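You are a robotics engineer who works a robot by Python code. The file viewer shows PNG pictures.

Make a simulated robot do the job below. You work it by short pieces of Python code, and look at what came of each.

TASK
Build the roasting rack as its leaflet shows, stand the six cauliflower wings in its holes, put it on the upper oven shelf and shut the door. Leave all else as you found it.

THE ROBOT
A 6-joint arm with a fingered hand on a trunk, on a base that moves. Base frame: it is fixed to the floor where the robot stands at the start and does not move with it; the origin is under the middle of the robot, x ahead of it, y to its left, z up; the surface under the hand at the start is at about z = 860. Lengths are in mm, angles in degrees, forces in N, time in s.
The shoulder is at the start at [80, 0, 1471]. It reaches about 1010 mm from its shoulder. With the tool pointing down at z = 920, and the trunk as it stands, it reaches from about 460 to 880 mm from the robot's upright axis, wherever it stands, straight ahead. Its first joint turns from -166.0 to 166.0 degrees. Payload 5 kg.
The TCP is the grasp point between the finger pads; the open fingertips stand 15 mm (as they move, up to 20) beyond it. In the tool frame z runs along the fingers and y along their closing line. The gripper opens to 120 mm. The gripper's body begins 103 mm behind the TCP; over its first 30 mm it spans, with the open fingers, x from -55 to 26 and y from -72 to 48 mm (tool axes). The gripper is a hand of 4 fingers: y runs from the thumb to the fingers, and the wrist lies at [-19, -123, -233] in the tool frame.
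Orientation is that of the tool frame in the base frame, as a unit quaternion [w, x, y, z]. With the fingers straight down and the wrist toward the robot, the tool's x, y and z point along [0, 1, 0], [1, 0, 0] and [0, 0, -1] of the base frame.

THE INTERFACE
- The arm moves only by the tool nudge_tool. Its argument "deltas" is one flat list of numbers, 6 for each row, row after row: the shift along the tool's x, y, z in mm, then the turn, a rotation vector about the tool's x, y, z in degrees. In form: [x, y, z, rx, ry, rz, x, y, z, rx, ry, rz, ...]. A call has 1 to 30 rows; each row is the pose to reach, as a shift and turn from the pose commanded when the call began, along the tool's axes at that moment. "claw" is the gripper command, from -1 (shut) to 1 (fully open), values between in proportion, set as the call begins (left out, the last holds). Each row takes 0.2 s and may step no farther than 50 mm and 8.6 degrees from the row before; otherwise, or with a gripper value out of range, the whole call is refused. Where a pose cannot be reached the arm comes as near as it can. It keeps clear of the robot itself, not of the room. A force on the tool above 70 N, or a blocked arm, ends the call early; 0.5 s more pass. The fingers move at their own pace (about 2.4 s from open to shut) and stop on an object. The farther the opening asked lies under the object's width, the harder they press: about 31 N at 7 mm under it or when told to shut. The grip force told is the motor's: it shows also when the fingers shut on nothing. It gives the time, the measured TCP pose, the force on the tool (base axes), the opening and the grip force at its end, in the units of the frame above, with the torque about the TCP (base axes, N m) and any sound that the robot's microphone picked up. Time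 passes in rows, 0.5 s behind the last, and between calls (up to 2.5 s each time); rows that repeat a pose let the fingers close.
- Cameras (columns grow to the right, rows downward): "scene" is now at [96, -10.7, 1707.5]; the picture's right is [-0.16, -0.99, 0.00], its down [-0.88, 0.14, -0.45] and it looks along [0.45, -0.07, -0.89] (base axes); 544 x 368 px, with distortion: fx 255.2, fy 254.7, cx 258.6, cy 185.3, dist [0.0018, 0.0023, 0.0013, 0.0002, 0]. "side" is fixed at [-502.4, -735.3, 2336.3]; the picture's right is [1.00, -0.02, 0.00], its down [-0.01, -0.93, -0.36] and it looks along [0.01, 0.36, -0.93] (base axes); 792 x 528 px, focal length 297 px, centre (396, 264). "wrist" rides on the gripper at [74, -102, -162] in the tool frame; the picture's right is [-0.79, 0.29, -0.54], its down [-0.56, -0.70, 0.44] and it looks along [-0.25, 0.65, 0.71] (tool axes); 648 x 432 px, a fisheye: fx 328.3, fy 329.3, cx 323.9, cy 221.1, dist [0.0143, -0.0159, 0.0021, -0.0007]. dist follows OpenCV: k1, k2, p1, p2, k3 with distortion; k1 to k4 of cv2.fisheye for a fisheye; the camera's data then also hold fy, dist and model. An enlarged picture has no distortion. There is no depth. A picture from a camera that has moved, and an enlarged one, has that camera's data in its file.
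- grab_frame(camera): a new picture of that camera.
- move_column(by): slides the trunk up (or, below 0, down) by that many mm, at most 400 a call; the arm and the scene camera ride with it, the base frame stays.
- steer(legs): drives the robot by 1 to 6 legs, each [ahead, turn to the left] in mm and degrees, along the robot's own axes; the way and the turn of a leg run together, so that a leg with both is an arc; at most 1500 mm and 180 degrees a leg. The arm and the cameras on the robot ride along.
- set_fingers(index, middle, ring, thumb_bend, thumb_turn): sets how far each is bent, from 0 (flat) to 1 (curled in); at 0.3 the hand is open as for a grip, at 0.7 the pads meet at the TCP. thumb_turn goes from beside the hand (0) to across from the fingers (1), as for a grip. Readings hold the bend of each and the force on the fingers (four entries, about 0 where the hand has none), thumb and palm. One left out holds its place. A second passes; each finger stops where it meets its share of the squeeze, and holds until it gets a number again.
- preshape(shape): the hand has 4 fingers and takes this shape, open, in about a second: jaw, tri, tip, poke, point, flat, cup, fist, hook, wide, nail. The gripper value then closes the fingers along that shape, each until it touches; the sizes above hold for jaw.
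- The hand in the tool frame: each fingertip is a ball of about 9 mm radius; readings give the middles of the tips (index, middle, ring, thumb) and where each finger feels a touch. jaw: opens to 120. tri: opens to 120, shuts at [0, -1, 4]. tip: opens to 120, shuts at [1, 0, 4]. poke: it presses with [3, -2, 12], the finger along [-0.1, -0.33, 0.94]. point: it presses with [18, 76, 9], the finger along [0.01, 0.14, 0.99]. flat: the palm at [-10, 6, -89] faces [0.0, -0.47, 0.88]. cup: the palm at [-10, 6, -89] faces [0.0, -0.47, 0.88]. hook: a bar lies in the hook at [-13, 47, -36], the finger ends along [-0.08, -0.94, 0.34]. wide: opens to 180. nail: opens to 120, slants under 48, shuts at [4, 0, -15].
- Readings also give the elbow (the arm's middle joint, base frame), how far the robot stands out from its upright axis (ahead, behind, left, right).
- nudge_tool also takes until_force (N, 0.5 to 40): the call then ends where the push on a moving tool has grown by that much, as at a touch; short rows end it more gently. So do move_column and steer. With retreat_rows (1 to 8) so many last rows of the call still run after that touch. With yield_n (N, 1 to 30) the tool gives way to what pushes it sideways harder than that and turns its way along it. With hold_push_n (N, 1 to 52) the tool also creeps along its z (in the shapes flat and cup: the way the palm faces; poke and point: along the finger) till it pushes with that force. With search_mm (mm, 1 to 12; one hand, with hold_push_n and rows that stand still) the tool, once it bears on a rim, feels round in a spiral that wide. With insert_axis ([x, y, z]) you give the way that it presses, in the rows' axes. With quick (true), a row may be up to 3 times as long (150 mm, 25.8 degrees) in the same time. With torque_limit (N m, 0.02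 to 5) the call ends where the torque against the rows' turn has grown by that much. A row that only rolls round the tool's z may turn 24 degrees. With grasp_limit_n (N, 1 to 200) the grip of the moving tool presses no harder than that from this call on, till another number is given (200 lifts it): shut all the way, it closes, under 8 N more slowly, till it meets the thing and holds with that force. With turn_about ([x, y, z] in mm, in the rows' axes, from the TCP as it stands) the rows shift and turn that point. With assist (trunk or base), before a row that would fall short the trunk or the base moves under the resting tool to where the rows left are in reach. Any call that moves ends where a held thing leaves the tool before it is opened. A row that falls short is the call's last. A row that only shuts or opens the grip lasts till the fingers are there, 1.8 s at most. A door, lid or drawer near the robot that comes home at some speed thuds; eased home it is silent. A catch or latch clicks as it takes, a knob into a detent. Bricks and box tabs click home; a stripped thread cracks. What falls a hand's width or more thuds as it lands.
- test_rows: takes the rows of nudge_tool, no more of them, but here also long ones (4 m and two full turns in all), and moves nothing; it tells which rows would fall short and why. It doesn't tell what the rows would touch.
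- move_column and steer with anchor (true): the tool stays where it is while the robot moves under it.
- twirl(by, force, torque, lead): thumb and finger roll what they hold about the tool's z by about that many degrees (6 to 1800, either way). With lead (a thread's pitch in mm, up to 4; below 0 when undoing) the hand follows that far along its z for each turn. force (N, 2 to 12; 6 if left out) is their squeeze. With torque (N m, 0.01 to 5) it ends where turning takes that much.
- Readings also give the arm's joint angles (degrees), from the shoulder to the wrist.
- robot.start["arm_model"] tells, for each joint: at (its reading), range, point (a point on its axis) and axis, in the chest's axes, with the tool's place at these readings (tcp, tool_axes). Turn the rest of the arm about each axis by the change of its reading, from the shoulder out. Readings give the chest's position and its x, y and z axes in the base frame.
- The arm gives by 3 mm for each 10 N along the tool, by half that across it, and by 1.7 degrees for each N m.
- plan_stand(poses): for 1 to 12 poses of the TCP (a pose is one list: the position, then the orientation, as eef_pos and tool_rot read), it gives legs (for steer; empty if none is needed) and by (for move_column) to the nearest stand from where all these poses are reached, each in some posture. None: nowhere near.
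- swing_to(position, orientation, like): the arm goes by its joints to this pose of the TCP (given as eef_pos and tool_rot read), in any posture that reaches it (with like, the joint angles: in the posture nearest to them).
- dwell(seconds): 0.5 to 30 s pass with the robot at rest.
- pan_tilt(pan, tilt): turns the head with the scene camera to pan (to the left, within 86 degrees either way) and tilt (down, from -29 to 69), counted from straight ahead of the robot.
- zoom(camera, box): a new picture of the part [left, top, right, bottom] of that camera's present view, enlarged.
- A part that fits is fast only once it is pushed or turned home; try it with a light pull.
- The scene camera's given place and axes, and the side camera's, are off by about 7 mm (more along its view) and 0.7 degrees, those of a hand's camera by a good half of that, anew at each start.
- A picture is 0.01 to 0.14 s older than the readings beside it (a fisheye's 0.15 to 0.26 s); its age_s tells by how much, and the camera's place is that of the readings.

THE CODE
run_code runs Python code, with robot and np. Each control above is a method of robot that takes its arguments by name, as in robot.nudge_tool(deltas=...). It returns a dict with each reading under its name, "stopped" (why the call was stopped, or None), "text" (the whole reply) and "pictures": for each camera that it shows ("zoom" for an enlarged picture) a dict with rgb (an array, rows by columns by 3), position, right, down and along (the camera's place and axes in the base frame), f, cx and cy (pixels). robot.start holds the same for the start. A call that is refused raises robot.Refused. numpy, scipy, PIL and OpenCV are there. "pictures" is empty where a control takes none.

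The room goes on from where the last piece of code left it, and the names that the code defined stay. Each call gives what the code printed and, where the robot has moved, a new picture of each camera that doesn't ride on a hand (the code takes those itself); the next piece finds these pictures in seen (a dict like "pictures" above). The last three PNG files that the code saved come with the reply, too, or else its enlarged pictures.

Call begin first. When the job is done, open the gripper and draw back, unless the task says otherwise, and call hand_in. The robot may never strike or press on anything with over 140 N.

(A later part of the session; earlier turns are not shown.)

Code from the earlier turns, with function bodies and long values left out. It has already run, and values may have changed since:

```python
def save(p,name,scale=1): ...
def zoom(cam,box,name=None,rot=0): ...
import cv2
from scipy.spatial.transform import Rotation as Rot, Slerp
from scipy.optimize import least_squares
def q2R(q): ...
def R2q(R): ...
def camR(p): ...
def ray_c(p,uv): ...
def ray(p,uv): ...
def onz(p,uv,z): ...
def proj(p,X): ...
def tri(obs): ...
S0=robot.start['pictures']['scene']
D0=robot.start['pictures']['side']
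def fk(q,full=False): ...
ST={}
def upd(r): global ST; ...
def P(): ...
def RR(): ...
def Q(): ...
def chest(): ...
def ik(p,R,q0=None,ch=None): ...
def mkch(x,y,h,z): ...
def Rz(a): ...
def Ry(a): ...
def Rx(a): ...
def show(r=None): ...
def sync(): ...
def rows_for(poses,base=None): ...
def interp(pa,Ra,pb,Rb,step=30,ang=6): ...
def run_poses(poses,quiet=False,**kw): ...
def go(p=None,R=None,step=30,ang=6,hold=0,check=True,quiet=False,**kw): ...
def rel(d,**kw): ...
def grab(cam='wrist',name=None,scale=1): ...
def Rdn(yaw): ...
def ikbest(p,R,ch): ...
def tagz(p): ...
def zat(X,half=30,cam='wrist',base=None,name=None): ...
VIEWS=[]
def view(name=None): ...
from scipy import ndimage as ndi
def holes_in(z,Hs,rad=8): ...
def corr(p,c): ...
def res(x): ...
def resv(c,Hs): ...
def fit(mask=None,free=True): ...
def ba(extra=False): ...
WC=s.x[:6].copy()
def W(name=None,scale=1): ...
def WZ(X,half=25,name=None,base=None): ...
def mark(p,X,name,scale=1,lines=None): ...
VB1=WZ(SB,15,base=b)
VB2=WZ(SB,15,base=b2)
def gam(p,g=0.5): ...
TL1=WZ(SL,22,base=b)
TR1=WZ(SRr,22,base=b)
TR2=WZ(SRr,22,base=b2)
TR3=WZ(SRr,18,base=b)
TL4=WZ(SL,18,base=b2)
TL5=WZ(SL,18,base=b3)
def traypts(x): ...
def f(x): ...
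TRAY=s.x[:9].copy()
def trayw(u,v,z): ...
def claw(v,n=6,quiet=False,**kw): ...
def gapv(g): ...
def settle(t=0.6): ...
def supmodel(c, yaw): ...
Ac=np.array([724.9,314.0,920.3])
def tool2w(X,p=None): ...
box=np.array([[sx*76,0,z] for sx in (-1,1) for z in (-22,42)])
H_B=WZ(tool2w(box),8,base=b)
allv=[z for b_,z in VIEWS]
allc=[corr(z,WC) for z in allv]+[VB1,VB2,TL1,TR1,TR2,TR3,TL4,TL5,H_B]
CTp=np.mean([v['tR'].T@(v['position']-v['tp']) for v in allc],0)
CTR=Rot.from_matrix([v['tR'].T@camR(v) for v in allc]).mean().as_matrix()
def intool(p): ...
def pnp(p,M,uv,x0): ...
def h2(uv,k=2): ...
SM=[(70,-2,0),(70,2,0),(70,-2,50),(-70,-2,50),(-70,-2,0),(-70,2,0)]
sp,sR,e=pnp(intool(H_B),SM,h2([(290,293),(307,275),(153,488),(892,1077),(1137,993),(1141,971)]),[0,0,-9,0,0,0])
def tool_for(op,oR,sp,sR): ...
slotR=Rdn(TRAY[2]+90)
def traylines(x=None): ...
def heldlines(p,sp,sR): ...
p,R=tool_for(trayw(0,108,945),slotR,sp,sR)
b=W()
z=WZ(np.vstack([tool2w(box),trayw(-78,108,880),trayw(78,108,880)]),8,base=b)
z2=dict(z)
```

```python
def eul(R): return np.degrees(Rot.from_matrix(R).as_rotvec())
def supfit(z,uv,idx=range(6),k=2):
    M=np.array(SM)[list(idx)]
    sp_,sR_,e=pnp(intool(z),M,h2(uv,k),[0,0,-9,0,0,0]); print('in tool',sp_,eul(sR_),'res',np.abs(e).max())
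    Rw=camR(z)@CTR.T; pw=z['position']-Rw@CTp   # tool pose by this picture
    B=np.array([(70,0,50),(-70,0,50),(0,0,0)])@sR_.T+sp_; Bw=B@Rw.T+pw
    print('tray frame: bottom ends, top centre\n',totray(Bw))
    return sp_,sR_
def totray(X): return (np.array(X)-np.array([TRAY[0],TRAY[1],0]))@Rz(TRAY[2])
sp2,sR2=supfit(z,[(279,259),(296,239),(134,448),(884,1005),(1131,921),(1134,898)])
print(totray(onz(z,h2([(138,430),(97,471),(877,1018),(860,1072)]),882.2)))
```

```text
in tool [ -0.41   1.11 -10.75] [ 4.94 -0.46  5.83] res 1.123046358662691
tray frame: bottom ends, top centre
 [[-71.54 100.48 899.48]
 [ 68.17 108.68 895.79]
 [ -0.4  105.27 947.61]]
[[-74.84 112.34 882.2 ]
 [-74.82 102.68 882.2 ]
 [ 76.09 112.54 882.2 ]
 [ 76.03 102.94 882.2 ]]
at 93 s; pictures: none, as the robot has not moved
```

```python
def redness(rgb):
    a=cv2.GaussianBlur(rgb.astype(np.float32),(0,0),1.0); return (a[...,0]-a[...,1])/(a[...,0]+a[...,1]+12)
def edgefit(p,F,edges,sp0,sR0,rng=(18,8,4),prior=(3,3),minc=0.02):
    # edges: list of (A,B,inside point) in object frame; F = feature image, high inside
    x=np.r_[sp0,Rot.from_matrix(sR0).as_rotvec()]; x0=x.copy()
    T=lambda x,M: np.array(M,float)@Rot.from_rotvec(x[3:]).as_matrix().T+x[:3]
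    for w in rng:
        Ms=[];Us=[];Ns=[]
        for A,B,I,n in edges:
            M=np.linspace(A,B,n); uv=proj(p,T(x,M)).reshape(-1,2); d=uv[-1]-uv[0]; d/=np.linalg.norm(d); nn=np.array([-d[1],d[0]])
            if (proj(p,T(x,[I]))-uv[0])@nn>0: nn=-nn
            ts=np.arange(-w,w+.01,.25)
            for m,u in zip(M,uv):
                q=u+ts[:,None]*nn
                if q.min()<1 or q[:,0].max()>F.shape[1]-2 or q[:,1].max()>F.shape[0]-2: continue
                v=ndi.map_coordinates(F,[q[:,1],q[:,0]],order=1); g=-ndi.gaussian_filter1d(v,2,order=1)*4; k=np.argmax(g)
                if g[k]>minc: Ms.append(m);Us.append(q[k]);Ns.append(nn)
        Ms,Us,Ns=map(np.array,(Ms,Us,Ns))
        f=lambda x: np.r_[((proj(p,T(x,Ms))-Us)*Ns).sum(1),(x[:3]-x0[:3])/prior[0],np.degrees(x[3:]-x0[3:])/prior[1]]
        s=least_squares(f,x,loss='cauchy',f_scale=max(.7,w/6)); x=s.x
    return x[:3],Rot.from_rotvec(x[3:]).as_matrix(),np.median(np.abs(s.fun[:-6])),len(Ms)
SE=[((68,-2,50),(15,-2,50),(0,0,25),14),((-20,-2,50),(-68,-2,50),(0,0,25),14),((-70,-2,3),(-70,-2,47),(0,0,25),14),((70,2,3),(70,2,47),(0,0,25),14),((69,2,0),(58,2,0),(0,0,25),6),((28,2,0),(5,2,0),(0,0,25),8),((-63,2,0),(-69,2,0),(0,0,25),5)]
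def supcheck(slot,name='a.png',draw=True):
    global sp,sR
    settle(0.5); b=W(); z=WZ(np.vstack([tool2w(box),trayw(-78,slot,880),trayw(78,slot,880)]),8,base=b)
    sp,sR,e,n=edgefit(intool(z),redness(z['rgb']),SE,sp,sR)
    Rw=camR(z)@CTR.T; pw=z['position']-Rw@CTp
    Bw=(np.array([(70,0,50),(-70,0,50),(0,0,0)])@sR.T+sp)@Rw.T+pw
    print('in tool',sp,eul(sR),'res',round(e,2),n); print(totray(Bw))
    z2=dict(z); z2['rgb']=gam(z,.55); z2['tp']=pw; z2['tR']=Rw
    if draw: mark(z2,None,name,1.5,lines=traylines()+heldlines(z2,sp,sR))
    return z,Bw
sp,sR=sp2,sR2
z,Bw=supcheck(108,draw=False)
p,R=tool_for(trayw(0.5,107.7,942),slotR,sp,sR); go(p,R,step=3,ang=1)
settle(1.5)
z,Bw=supcheck(108)
```

```text
in tool [  0.96   1.01 -11.38] [ 6.16 -1.    5.9 ] res 0.3 75
[[-72.28  99.2  899.53]
 [ 67.47 107.24 897.32]
 [ -1.72 104.92 948.39]]
t 94.6 pos [432.   66.4 932.2] F [-1.  -0.6 -0.4] T [0.02 0.02 0.01] gap 0.0 grip 31.3 q [  11.8    1.1   96.4   43.1 -105.6  -94.3] stopped None {}
in tool [  1.17   1.25 -10.46] [ 5.95 -1.04  6.36] res 0.27 75
[[-71.83 106.19 892.29]
 [ 68.17 105.94 891.43]
 [ -1.53 106.25 941.86]]
at 97 s; pictures: scene, side, a.png
```

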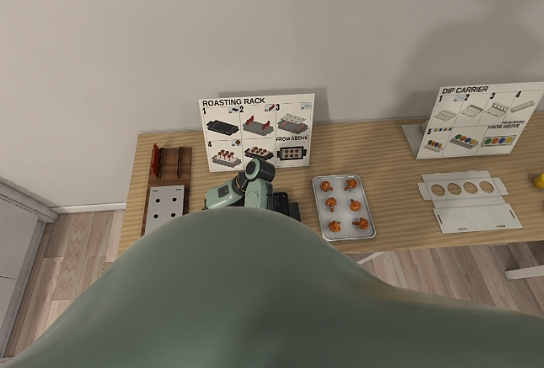

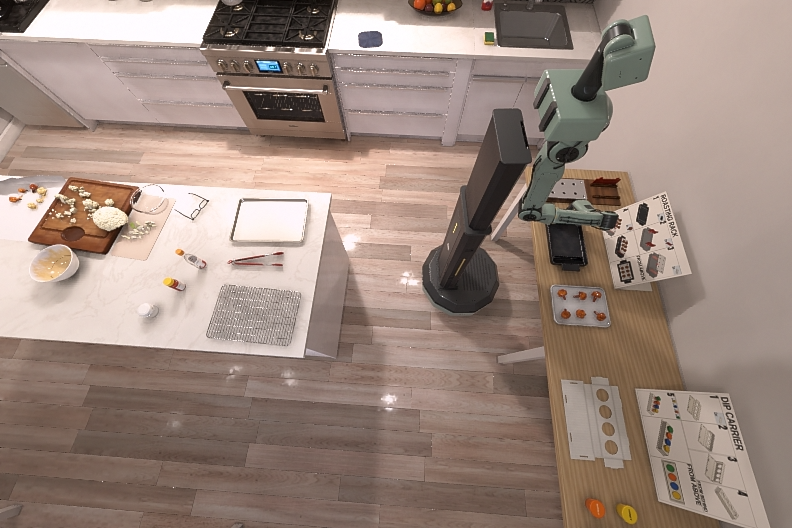

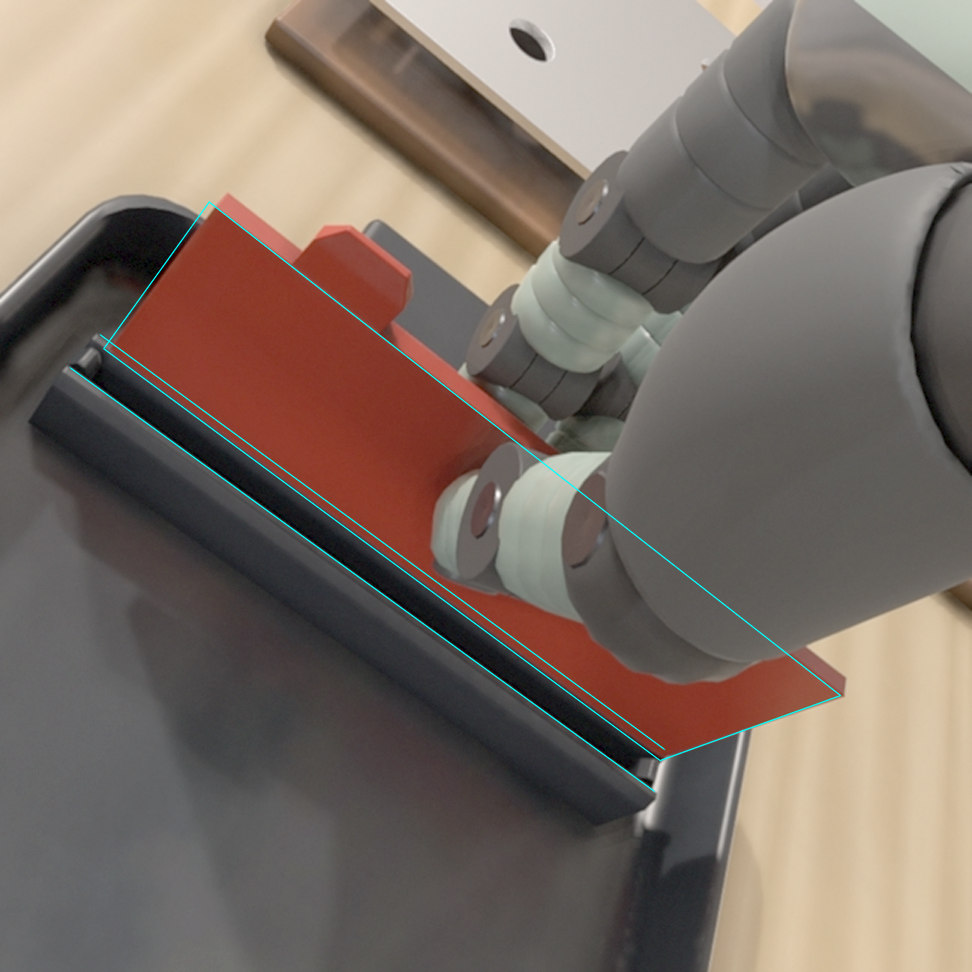

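```python
SE[3]=((70,-2,3),(70,-2,47),(0,0,25),14)
z,Bw=supcheck(108,draw=False)
mid=totray(Bw)[:2].mean(0); d=Rz(TRAY[2])@np.array([0.3-mid[0],107.8-mid[1],0]); print(d)
rel(d+[0,0,-5],step=2)
z,Bw=supcheck(108)
```

```text
in tool [ 0.82  1.58 -9.99] [ 6.1  -1.1   6.41] res 0.29 75
[[-71.47 106.52 891.77]
 [ 68.53 106.16 891.07]
 [ -1.22 106.66 941.42]]
[1.88 1.32 0.  ]
t 97.9 pos [432.9  66.  926.3] F [ 0.7 -0.6 -1. ] T [-0.03  0.01  0.02] gap 0.0 grip 31.4 q [  11.7    1.2   95.5   43.  -105.   -94.7] stopped None {}
in tool [  0.72   1.46 -10.08] [ 6.26 -1.39  6.25] res 0.23 75
[[-70.76 108.21 887.72]
 [ 69.24 108.27 887.79]
 [ -0.79 108.58 937.75]]
at 98 s; pictures: scene, side, a.png
```

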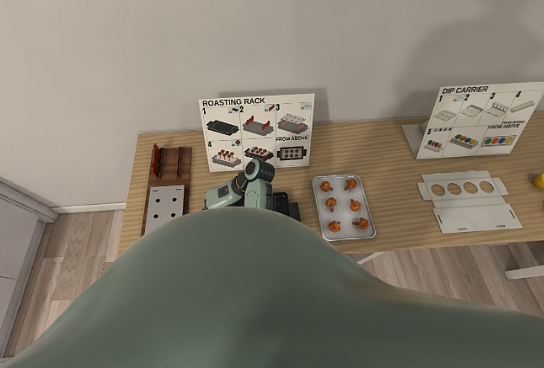

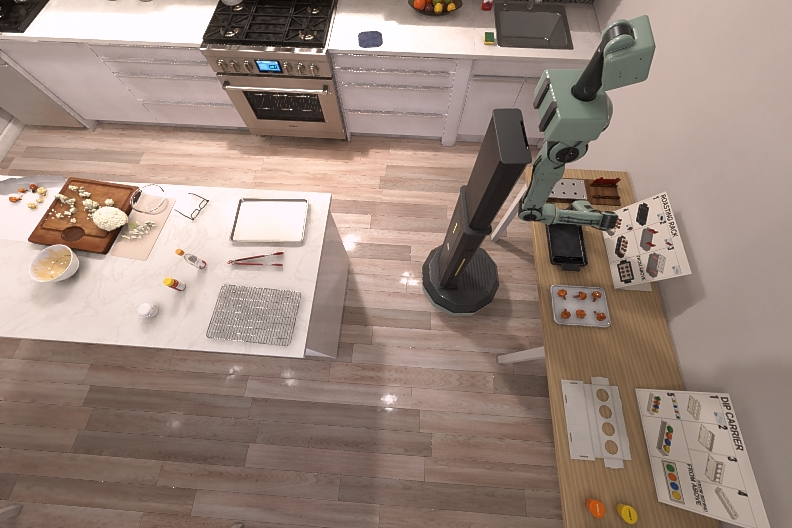

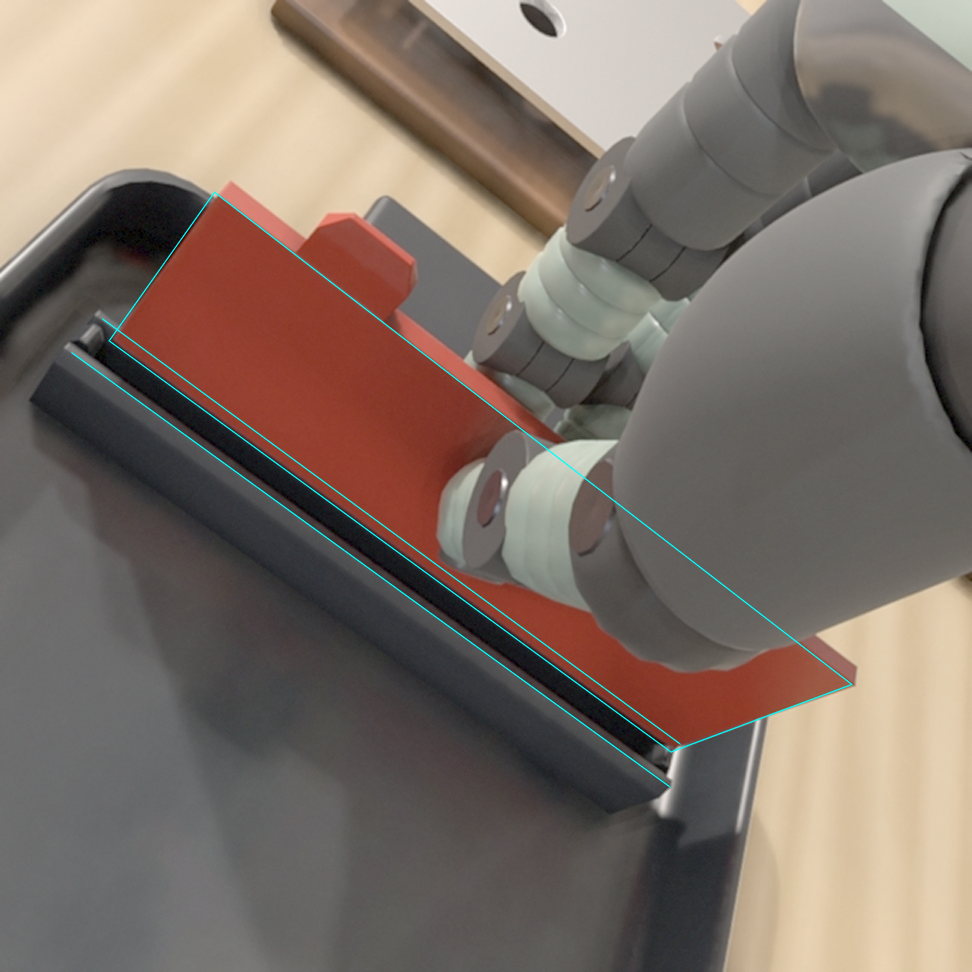

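```python
rel([0,0,-12],step=2,until_force=3)
z,Bw=supcheck(108,name='b.png')
if not ST['stopped'] and P()[2]<917:
    rel([0,0,-18],step=2,until_force=4)
    z,Bw=supcheck(108); print(ST['text'].split('\n')[3:5])
```

```text
t 99.8 pos [433.1  66.4 922.4] F [-0.9 -0.7 -0.7] T [ 0.02 -0.01  0.02] gap 0.0 grip 31.1 q [  11.7    1.3   94.5   42.8 -104.2  -95.3] stopped stopped in row 5: the force on the tool changed by as much as was asked; the commanded pose now lies on the row's line, as far along as the tool got {}
in tool [  0.84   1.15 -10.5 ] [ 6.02 -1.73  6.36] res 0.26 75
[[-68.89 108.33 882.78]
 [ 71.11 108.08 883.74]
 [  0.77 108.25 933.26]]
at 100 s; pictures: scene, side, b.png
```

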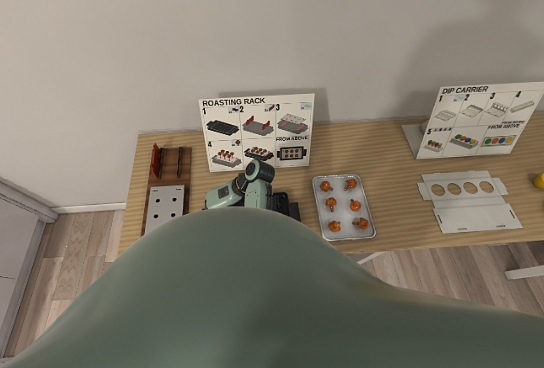

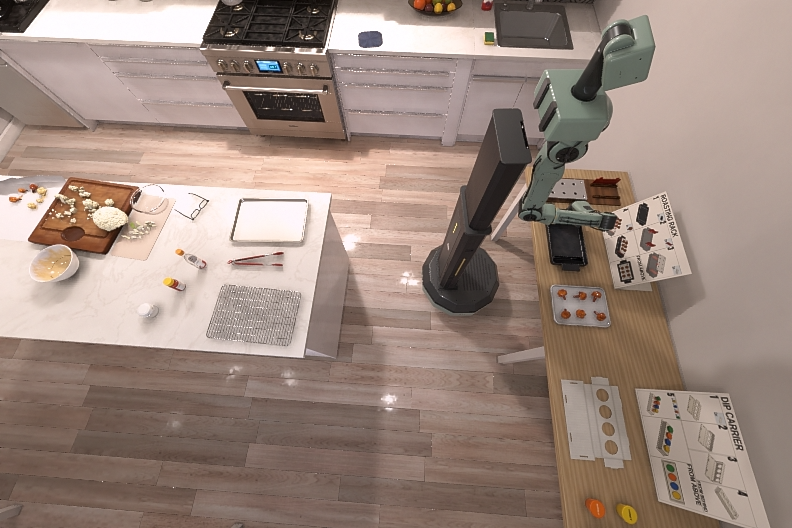

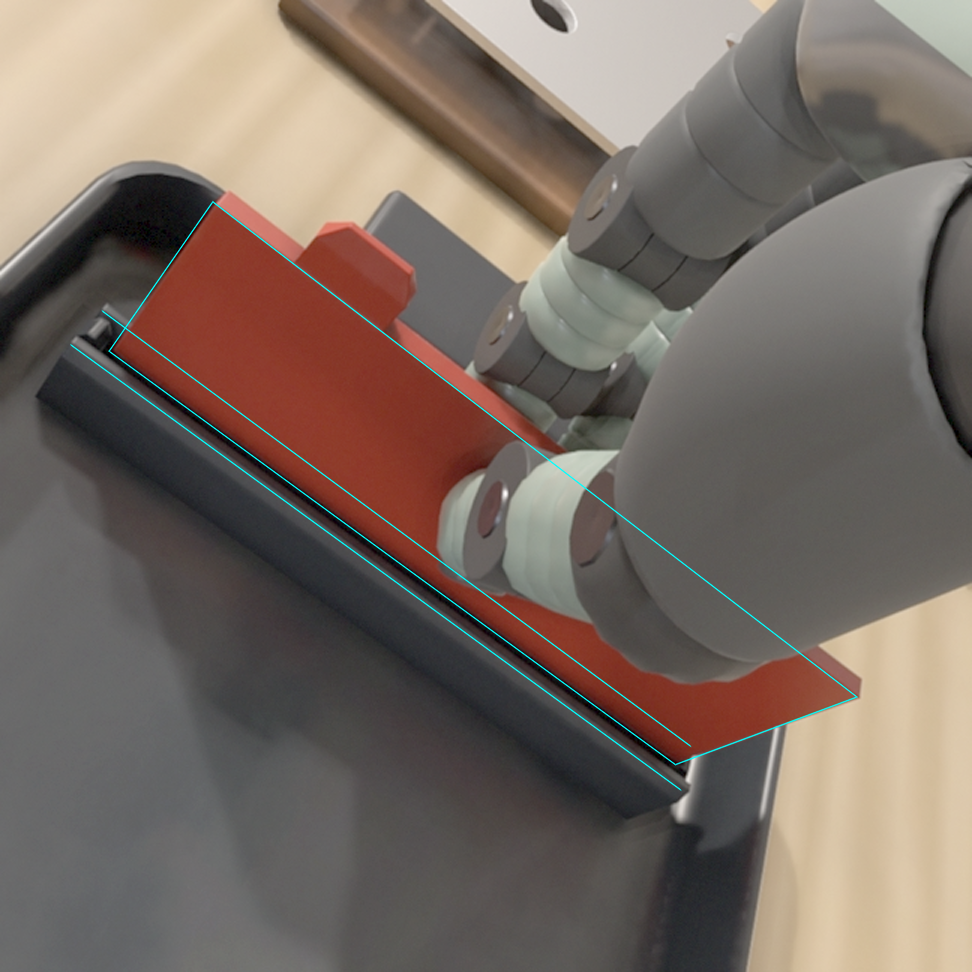

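```python
b=W(); z1=WZ(trayw(-72,108,882),22,base=b); z2=WZ(trayw(72,108,882),22,base=b)
save(np.hstack([gam(z1,.45),gam(z2,.45)]),'a.png'); print(ST['text'].split('\n')[3:5])
```

```text
['ft_force: [0.0, 0.4, -0.6]', 'mean force: [-0.78, 0.32, -0.62]']
at 100 s; pictures: a.png
```

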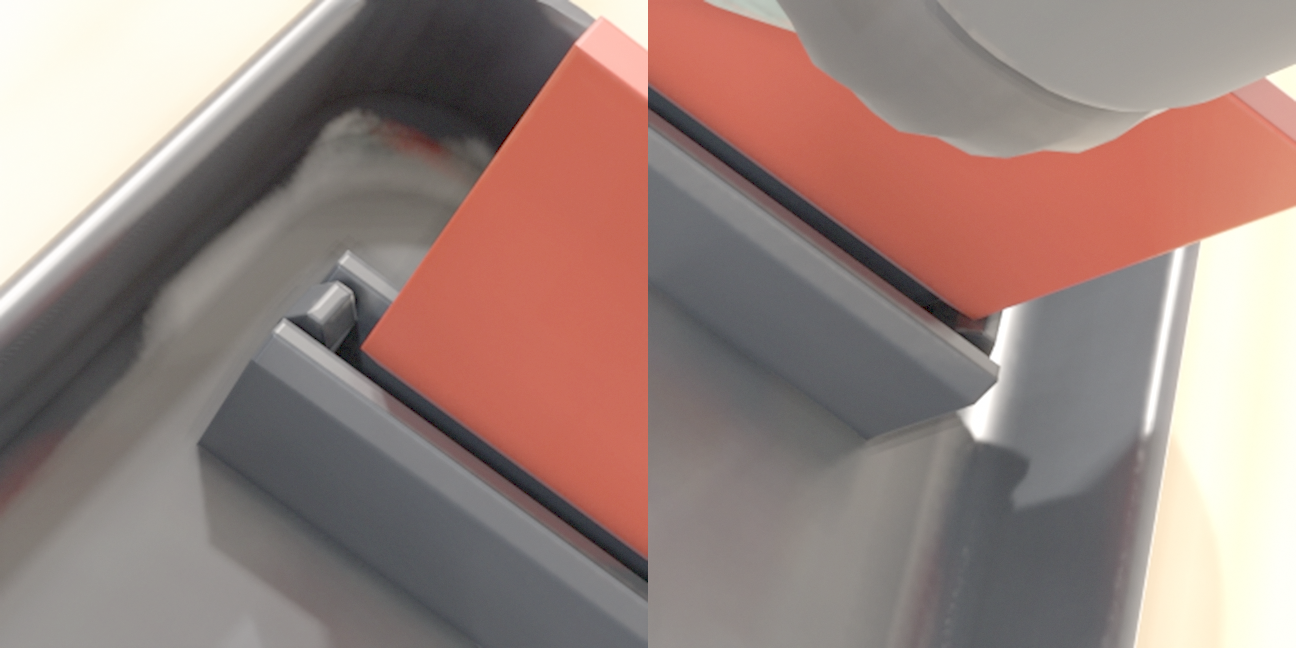

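```python
def mf():
    for l in ST['text'].split('\n'):
        if l.startswith('mean force'): return np.array(eval(l.split(':')[1]))
rel(Rz(TRAY[2])@np.array([-1.4,0,0]),step=1,quiet=True)
rel([0,0,-24],step=2,until_force=5)
z,Bw=supcheck(108); print(mf())
```

```text
t 103.6 pos [432.7  66.1 904.4] F [ 0.3 -0.3  0.3] T [ 0.   -0.07 -0.04] gap 0.0 grip 31.2 q [  11.7    1.1   91.9   42.3 -102.   -97.3] stopped stopped in row 11: the force on the tool changed by as much as was asked; the commanded pose now lies on the row's line, as far along as the tool got {}
in tool [  0.97   1.54 -10.51] [ 6.19 -2.09  7.41] res 0.26 40
[[-71.06 109.67 865.02]
 [ 68.9  106.88 866.97]
 [ -1.77 108.59 915.99]]
[-0.54 -1.    1.03]
at 104 s; pictures: scene, side, a.png
```

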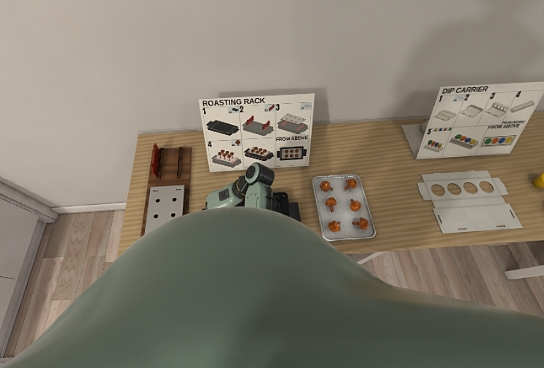

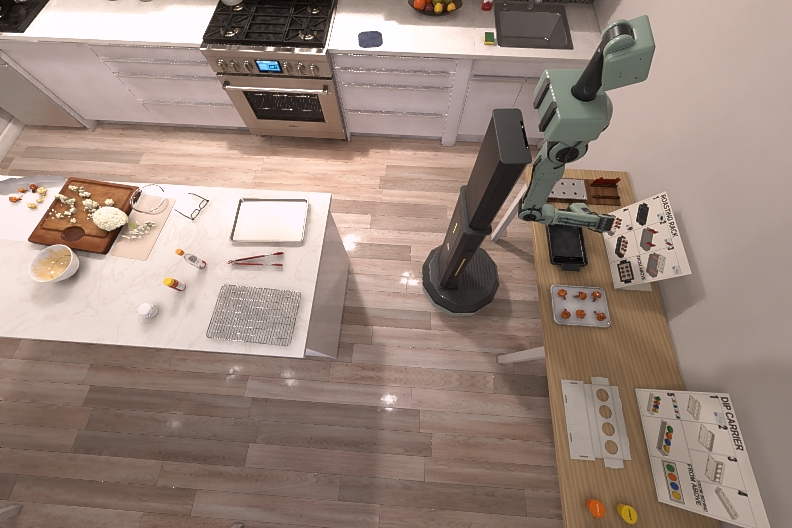

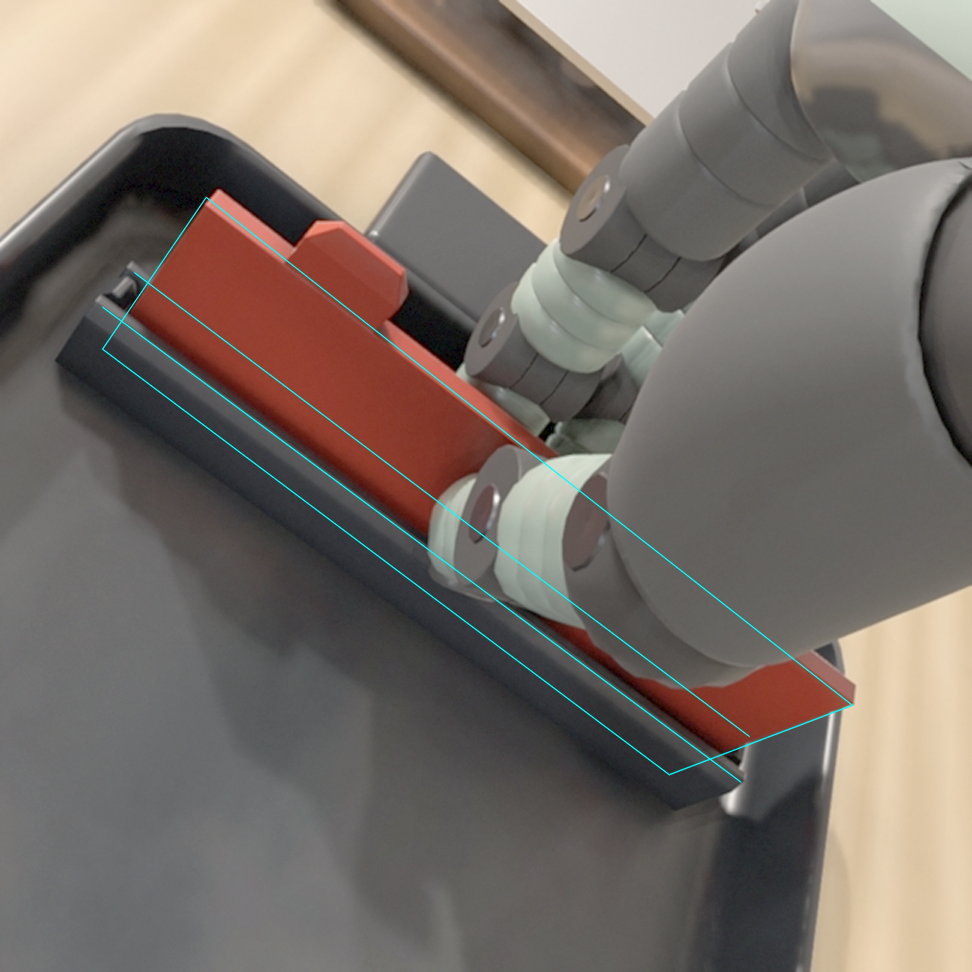

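```python
r=rel([0,0,-7],step=1,until_force=10); print(r['text'][-300:]); settle(); show(); print(mf())
```

```text
t 105.8 pos [432.9  65.9 904.3] F [-0.9 -0.2  1. ] T [-0.04 -0.04 -0.08] gap 0.0 grip 31.6 q [  11.7    1.1   91.9   42.4 -102.   -97.4] stopped stopped in row 6: the force on the tool changed by as much as was asked; the commanded pose now lies on the row's line, as far along as the tool got {}

chest position: [-1.0, -0.7, 1551.2]
chest axes: [[1.0, 0.0001, 0.0005], [-0.0001, 1.0, 0.0001], [-0.0005, -0.0001, 1.0]]
head pan, tilt: [-9.2, 63.1]
stopped in row 6: the force on the tool changed by as much as was asked; the commanded pose now lies on the row's line, as far along as the tool got
t 106.4 pos [432.9  65.9 904.3] F [-2.2 -0.7  1.3] T [-0.05 -0.06 -0.06] gap 0.0 grip 31.0 q [  11.7    1.1   91.9   42.4 -102.   -97.5] stopped None {}
[-2.1  -0.2   1.34]
at 106 s; pictures: scene, side
```

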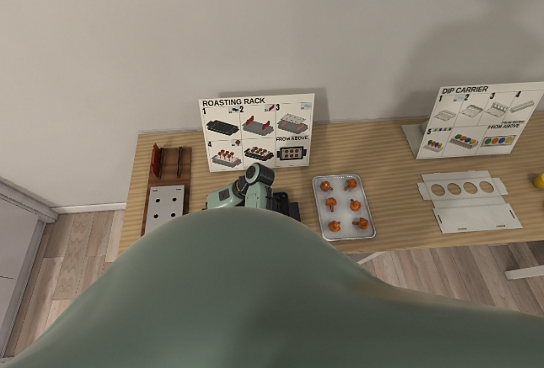

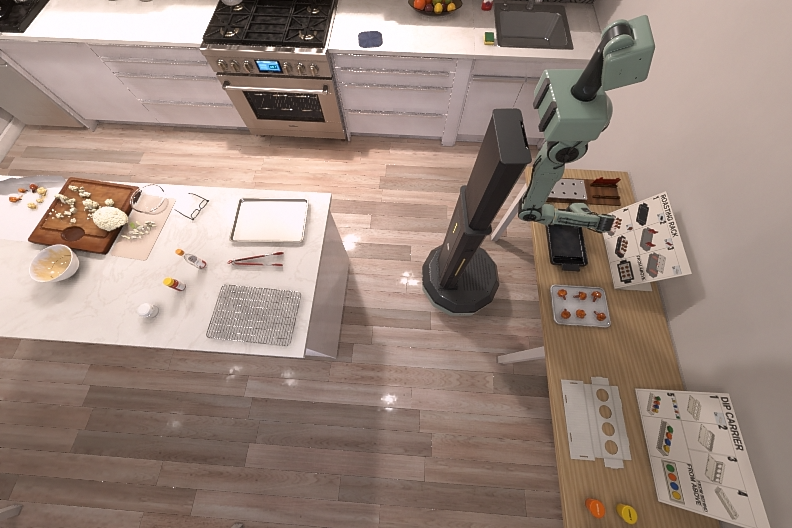

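```python
claw(gapv(30),n=5)
rel([0,0,65],step=10)
b=W(); z=WZ(np.array([trayw(-78,108,930),trayw(78,108,930),trayw(-78,108,870),trayw(78,108,870)]),10,base=b); save(gam(z,.6),'a.png')
go([560,260,1000],Rdn(80))
for zc in (1450,1420,1390):
    ch=mkch(0,0,0,zc); print(zc,[ikbest([725,314,zz],Rdn(92),ch) for zz in (911,990)], ikbest([600,300,990],Rdn(80),ch))
```

```text
t 108.8 pos [431.8  66.9 904.2] F [ 0.5  0.2 -0.3] T [-0.01  0.01  0.03] gap 32.0 grip 0.0 q [  11.7    1.1   91.7   42.4 -101.9  -97.5] stopped None {}
   tips [[7.3, 23.5, 5.2], [-13.5, 24.1, 4.9], [-35.5, 22.9, 0.2], [-0.2, -24.8, 2.5]] ff [0.1, 0.1, 0.0, 0.0, 0.1, 0.0] bend [0.6, 0.6, 0.6, 0.59, 1.0]
t 110.6 pos [432.8  65.6 970.6] F [0.3 0.8 0.1] T [0.02 0.01 0.01] gap 32.0 grip 0.0 q [  11.8    1.4  102.4   44.5 -109.9  -89.7] stopped None {}
t 112.8 pos [ 560.   262.3 1002.4] F [ 0.5 -0.8  0.5] T [ 0.03 -0.02 -0.01] gap 32.0 grip 0.1 q [-16.2  17.8  88.7  32.7 -88.4 -59.1] stopped None {}
1450 [(array([-16.07,  60.73,  11.93,  39.09, -66.97, -89.78]), 7.062113744143196), (array([-16.  ,  54.66,  37.97,  35.97, -83.75, -77.18]), 5.857871164911298e-13)] (array([-18.72,  27.88,  88.21,  32.  , -95.25, -52.27]), 1.719716527712884e-12)
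1420 [(array([-16.  ,  58.65,  21.32,  37.49, -73.59, -84.89]), 2.963730666681171e-13), (array([-16.  ,  54.47,  43.38,  35.75, -87.98, -74.11]), 4.188120291692936e-12)] (array([-18.72,  29.47,  90.88,  32.28, -98.86, -49.99]), 3.7759777658177043e-13)
1390 [(array([-16.  ,  55.33,  33.39,  36.29, -80.6 , -79.5 ]), 4.0240014489387413e-13), (array([-16.  ,  54.95,  47.44,  35.74, -91.67, -71.46]), 3.1439519341775355e-13)] (array([ -18.72,   31.34,   93.15,   32.7 , -102.35,  -47.73]), 2.636533456930346e-13)
at 113 s; pictures: scene, side, a.png
```

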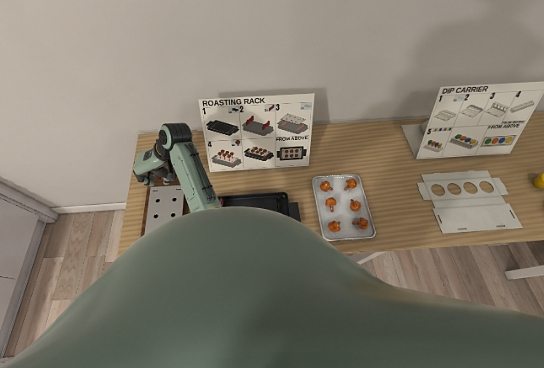

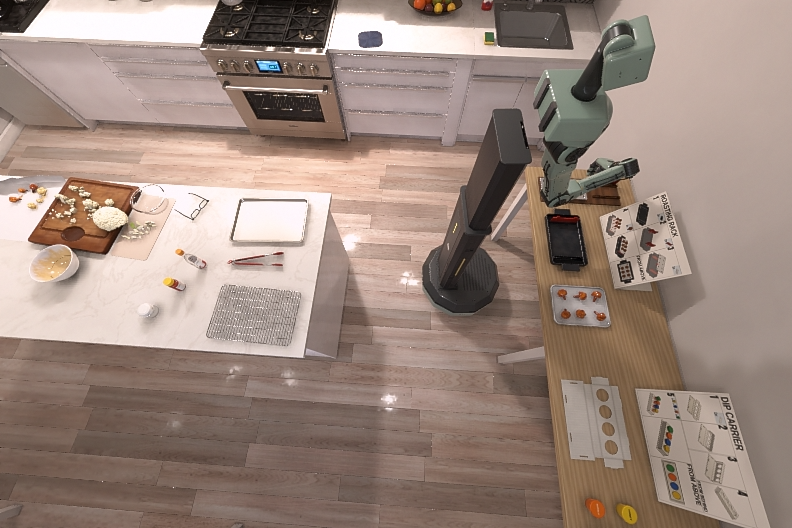

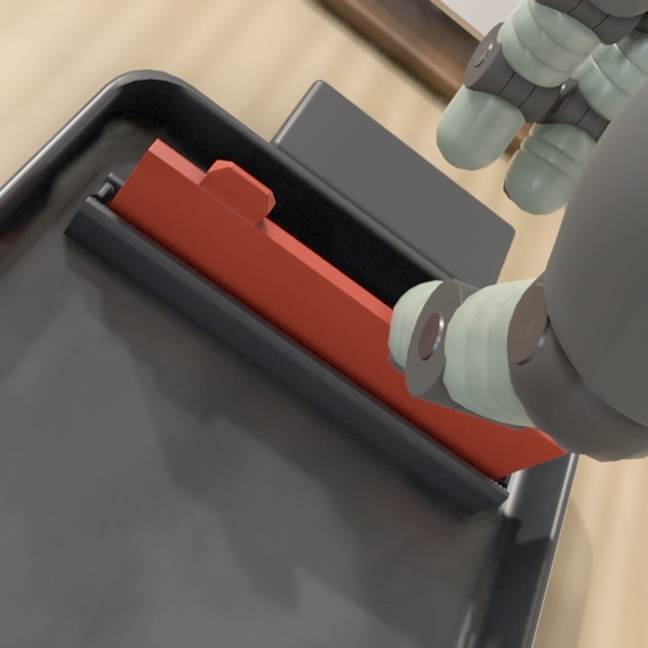

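```python
print(tri([(S0,(193,80.5)),(D0,(667.5,192))]),tri([(S0,(319,75)),(D0,(691,273.5))]),tri([(S0,(206,162)),(D0,(599.5,217))]))
ch=mkch(0,0,0,1390)
for zz in (911,990):
    q,e=ikbest([725,314,zz],Rdn(92),ch); print(fk(q,True)[2]+ch[0])
print(Rdn(92)@np.array([-19,-123,-233])+[725,314,911])
```

```text
(array([ 824.84,   94.37, 1114.62]), [9.01, 9.01]) (array([ 777.22, -325.39, 1118.46]), [8.08, 8.08]) (array([651.19, 103.3 , 875.42]), [6.05, 6.05])
[[  79.9     0.   1495.1 ]
 [  79.9    -0.   1390.1 ]
 [ 422.94   98.43 1190.31]
 [ 526.6   128.17 1149.23]
 [ 748.74  191.81 1144.04]
 [ 747.32  233.95 1088.11]]
[[  79.9     0.   1495.1 ]
 [  79.9    -0.   1390.1 ]
 [ 421.65   98.06 1187.93]
 [ 531.7   129.63 1173.5 ]
 [ 748.74  191.8  1223.03]
 [ 747.32  233.95 1167.11]]
[ 748.28  191.74 1144.  ]
at 113 s; pictures: none, as the robot has not moved
```

```python
r=upd(robot.move_column(by=-160,anchor=True)); show(); settle(); sync(); print(ST['chest position'])
go([660,310,995],Rdn(90),step=25)
go([725,314,965],Rdn(92),step=15); settle(1); show()
b=W(); z=WZ(np.vstack(supmodel(Ac,-2.8)),10,base=b); mark(z,None,'a.png',1.5,lines=supmodel(Ac,-2.8))
```

```text
t 115.8 pos [ 560.   263.1 1001.3] F [ 0.2 -0.2  0.1] T [-0.01  0.03 -0.01] gap 32.0 grip 0.0 q [ -16.2   26.1  104.4   34.8 -108.4  -45.8] stopped None {}
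[0.9, -1.3, 1390.7]
t 117.8 pos [659.6 310.4 994.8] F [-0.4  0.3  0.6] T [-0.05  0.01  0.01] gap 32.0 grip 0.0 q [ -17.4   42.6   72.6   35.6 -100.5  -61.3] stopped None {}
t 119.3 pos [724.7 315.4 965.7] F [ 0.1 -0.2  0.3] T [ 0.05 -0.02 -0.01] gap 32.0 grip 0.1 q [-16.   54.4  43.9  35.8 -88.3 -73.9] stopped None {}
t 120.3 pos [724.5 315.6 965.8] F [-0.8  1.5 -0.6] T [-0.01  0.03 -0.03] gap 32.0 grip 0.0 q [-16.1  54.3  44.3  35.7 -88.3 -73.8] stopped None {}
at 120 s; pictures: scene, side, a.png
```

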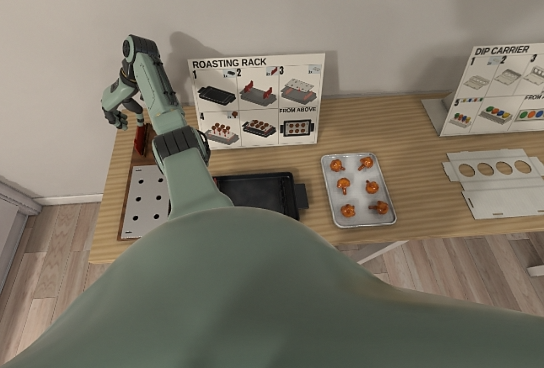

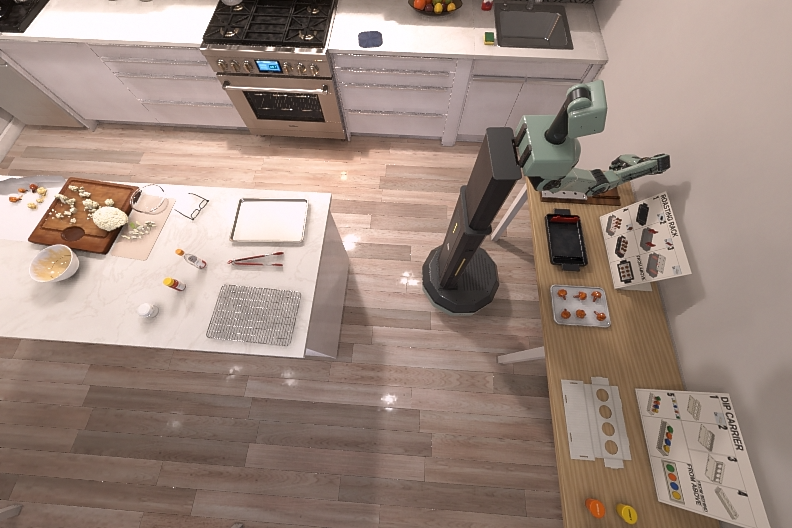

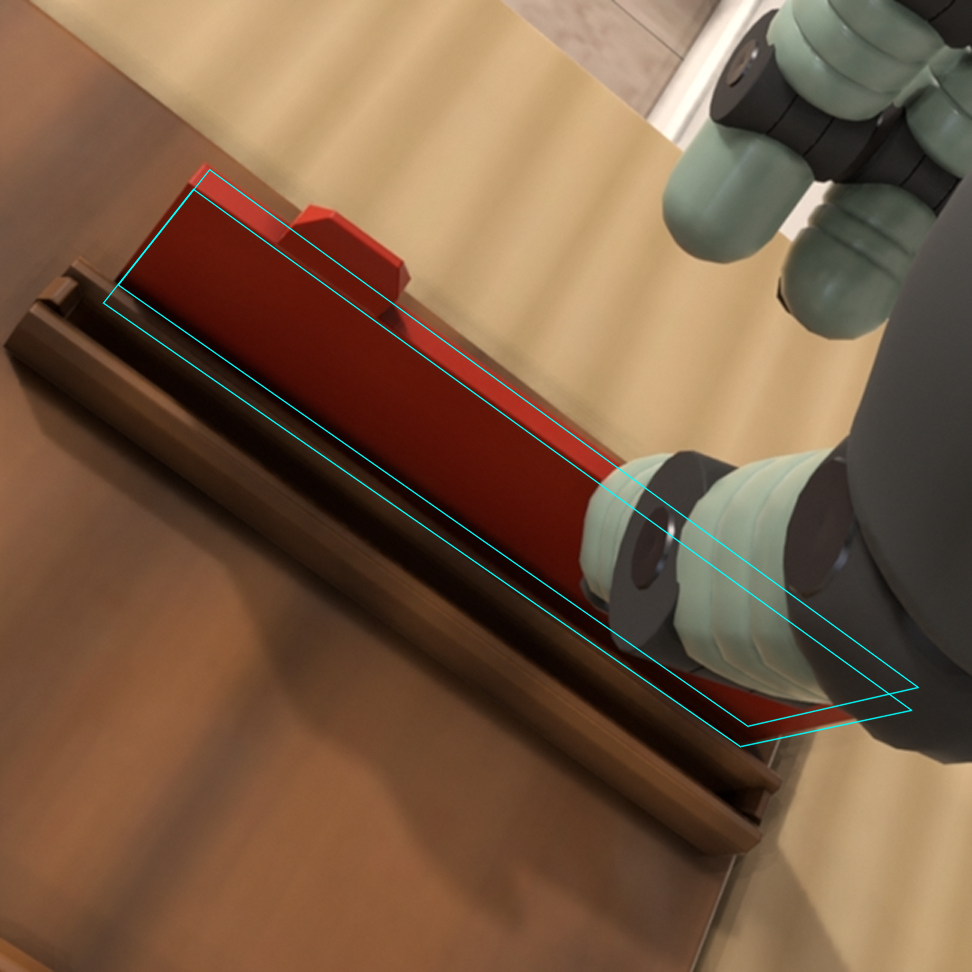

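```python
go([724.6,313.4,911.5],Rdn(92),step=6,until_force=4); settle(); show()
claw(gapv(12),n=4); claw(-1,n=8); print(mf())
rel([0,0,25],step=4,until_force=8); rel([0,0,45],step=12)
settle(1)
b=W(); z=WZ(tool2w(box),8,base=b)
sp,sR,e,n=edgefit(intool(z),redness(z['rgb']),SE,np.array([0.5,1,-10]),Rot.from_rotvec(np.radians([5,-1,7])).as_matrix(),rng=(25,12,6,4),prior=(5,5)); print(sp,eul(sR),e,n)
Rw=camR(z)@CTR.T; z['tp']=z['position']-Rw@CTp; z['tR']=Rw
mark(z,None,'a.png',1.5,lines=heldlines(z,sp,sR))
```

```text
t 122.8 pos [724.9 314.2 910.7] F [ 0.5  0.4 -0.1] T [ 0.    0.01 -0.02] gap 32.0 grip 0.1 q [-16.1  54.8  34.3  36.3 -80.7 -79.4] stopped None {}
t 123.4 pos [725.1 314.3 910.6] F [ 0.3  0.  -0.7] T [-0.01  0.02 -0.03] gap 32.0 grip 0.1 q [-16.1  54.9  34.2  36.3 -80.6 -79.4] stopped None {}
t 125.2 pos [725.1 314.2 910.7] F [ 0.3 -0.4  0. ] T [ 0.01  0.02 -0.01] gap 10.1 grip 0.0 q [-16.1  54.9  34.2  36.3 -80.7 -79.4] stopped None {}
   tips [[8.1, 13.6, 5.3], [-14.0, 15.0, 5.0], [-35.4, 15.4, 0.6], [0.0, -16.2, 4.4]] ff [0.0, 0.1, 0.1, 0.0, 0.0, 0.0] bend [0.66, 0.66, 0.66, 0.67, 1.0]
t 127.1 pos [724.9 314.7 910.4] F [-0.8  2.4 -1.2] T [ 0.05 -0.01  0.06] gap 0.0 grip 30.8 q [-16.1  54.9  34.1  36.4 -80.6 -79.6] stopped None {}
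   tips [[3.9, 9.6, 4.4], [-13.5, 7.8, 3.4], [-34.6, 3.2, 0.5], [0.6, -7.0, 3.0]] ff [19.5, 7.4, 3.2, 0.0, 28.8, 0.1] bend [0.69, 0.7, 0.71, 0.72, 1.0]
[-0.1   0.51  0.15]
t 128.9 pos [724.9 315.4 936.5] F [ 0.  -0.8 -0.2] T [ 0.04 -0.01 -0.02] gap 0.0 grip 31.0 q [-16.1  54.1  40.   35.9 -84.7 -76.5] stopped None {}
t 130.1 pos [725.1 314.7 981.3] F [-1.   0.4 -0.9] T [ 0.01  0.   -0.04] gap 0.0 grip 31.1 q [-16.1  54.4  46.9  35.7 -90.5 -72.2] stopped None {}
[ 1.44  2.46 -9.74] [ 3.06 -0.03  9.21] 0.013893492317179484 75
at 131 s; pictures: scene, side, a.png
```

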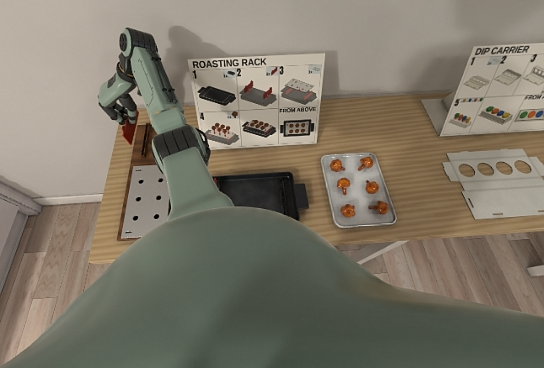

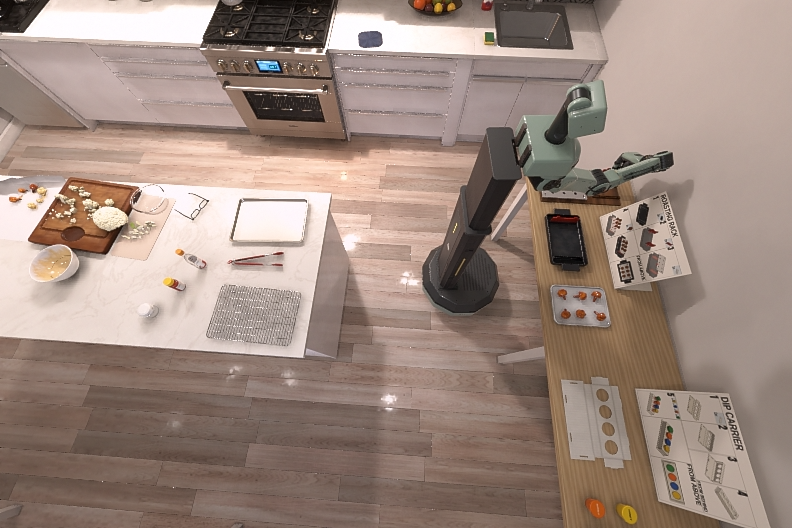

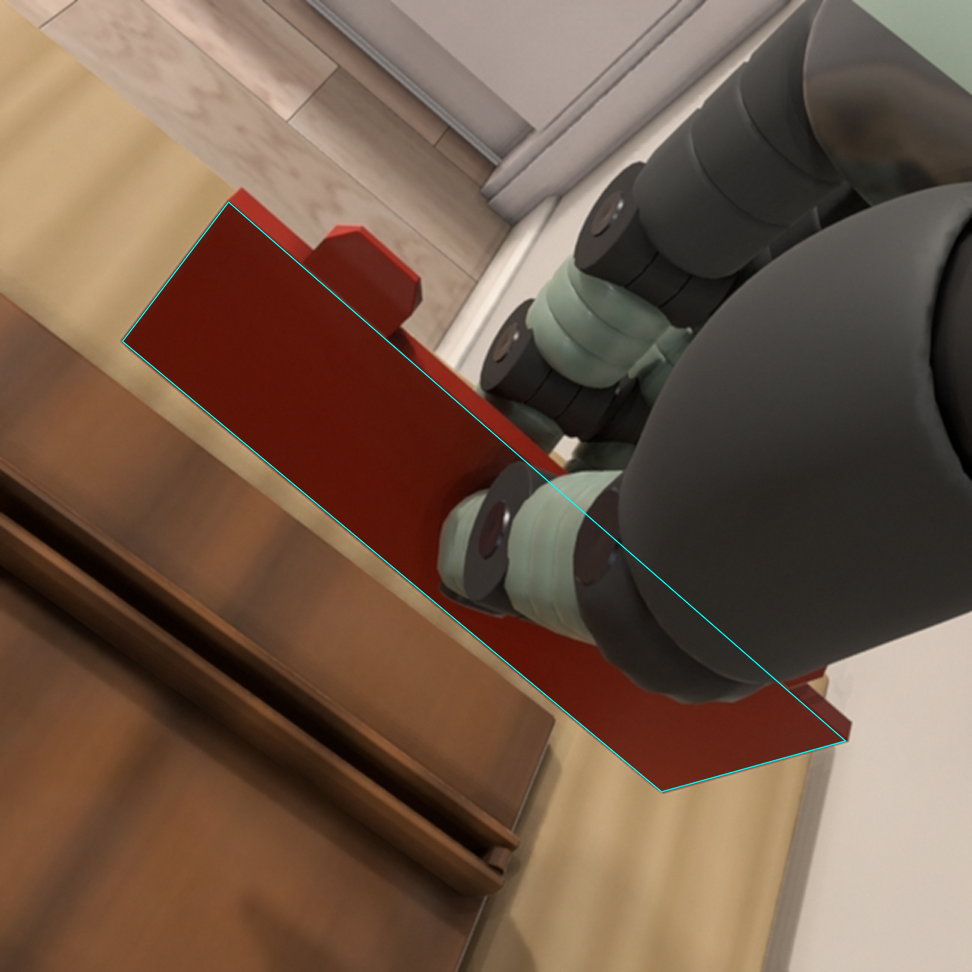

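```python
go([580,280,1000],Rdn(80),step=25)
r=upd(robot.move_column(by=160,anchor=True)); settle(); sync(); show(); print(ST['chest position'])
go([480,60,1010],Rdn(10),step=25,ang=5)
slotR2=Rdn(TRAY[2]-90)
p,R=tool_for(trayw(0,-108,1005),slotR2,sp,sR); print(ik(p,R))
go([440,-100,1000],Rdn(-45),step=25,ang=5)
p,R=tool_for(trayw(0,-108,985),slotR2,sp,sR); go(p,R,step=25,ang=5)
p,R=tool_for(trayw(0,-108,948),slotR2,sp,sR); go(p,R,step=12)
settle(1); z,Bw=supcheck(-108)
```

```text
t 132.7 pos [ 580.9  280.3 1000.8] F [-0.9  0.1 -1.2] T [0.01 0.02 0.01] gap 0.0 grip 30.8 q [ -17.2   29.1   99.1   34.1 -106.2  -47. ] stopped None {}
t 136.2 pos [ 581.1  279.5 1001.1] F [-0.3  0.4 -1.2] T [0.05 0.   0.01] gap 0.0 grip 30.9 q [-17.3  21.3  83.2  32.5 -86.1 -59.6] stopped None {}
[-0.4, 0.5, 1551.6]
t 139.7 pos [ 479.9   59.5 1010. ] F [-0.6 -0.6 -0.9] T [ 0.    0.   -0.02] gap 0.0 grip 30.7 q [ -4.  -11.8 124.8   3.6 -76.   -5.8] stopped None {}
(array([   2.78,   -9.29,  118.9 ,  -40.47, -100.38,   71.46]), 7.969200680876962e-13)
t 142.4 pos [ 442.  -102.6 1001.4] F [-0.1 -0.5 -0.5] T [ 0.    0.03 -0.01] gap 0.0 grip 30.8 q [  6.2 -15.2 126.3 -22.5 -81.   36.2] stopped None {}
t 144.7 pos [ 415.9 -148.5  976.8] F [ 0.3 -0.2 -1. ] T [0.02 0.01 0.  ] gap 0.0 grip 31.1 q [  2.8 -10.  116.3 -40.1 -97.4  73.4] stopped None {}
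t 146.0 pos [ 415.2 -147.2  939.3] F [ 0.5 -0.5 -1.5] T [0.   0.01 0.02] gap 0.0 grip 30.8 q [  2.7 -10.7 110.7 -39.8 -92.7  77.5] stopped None {}
in tool [ 0.64  0.88 -9.8 ] [ 2.21 -0.74  4.7 ] res 0.4 75
[[  69.94 -102.21  899.15]
 [ -69.52 -114.4   900.63]
 [   0.65 -107.32  949.88]]
at 147 s; pictures: scene, side, a.png
```

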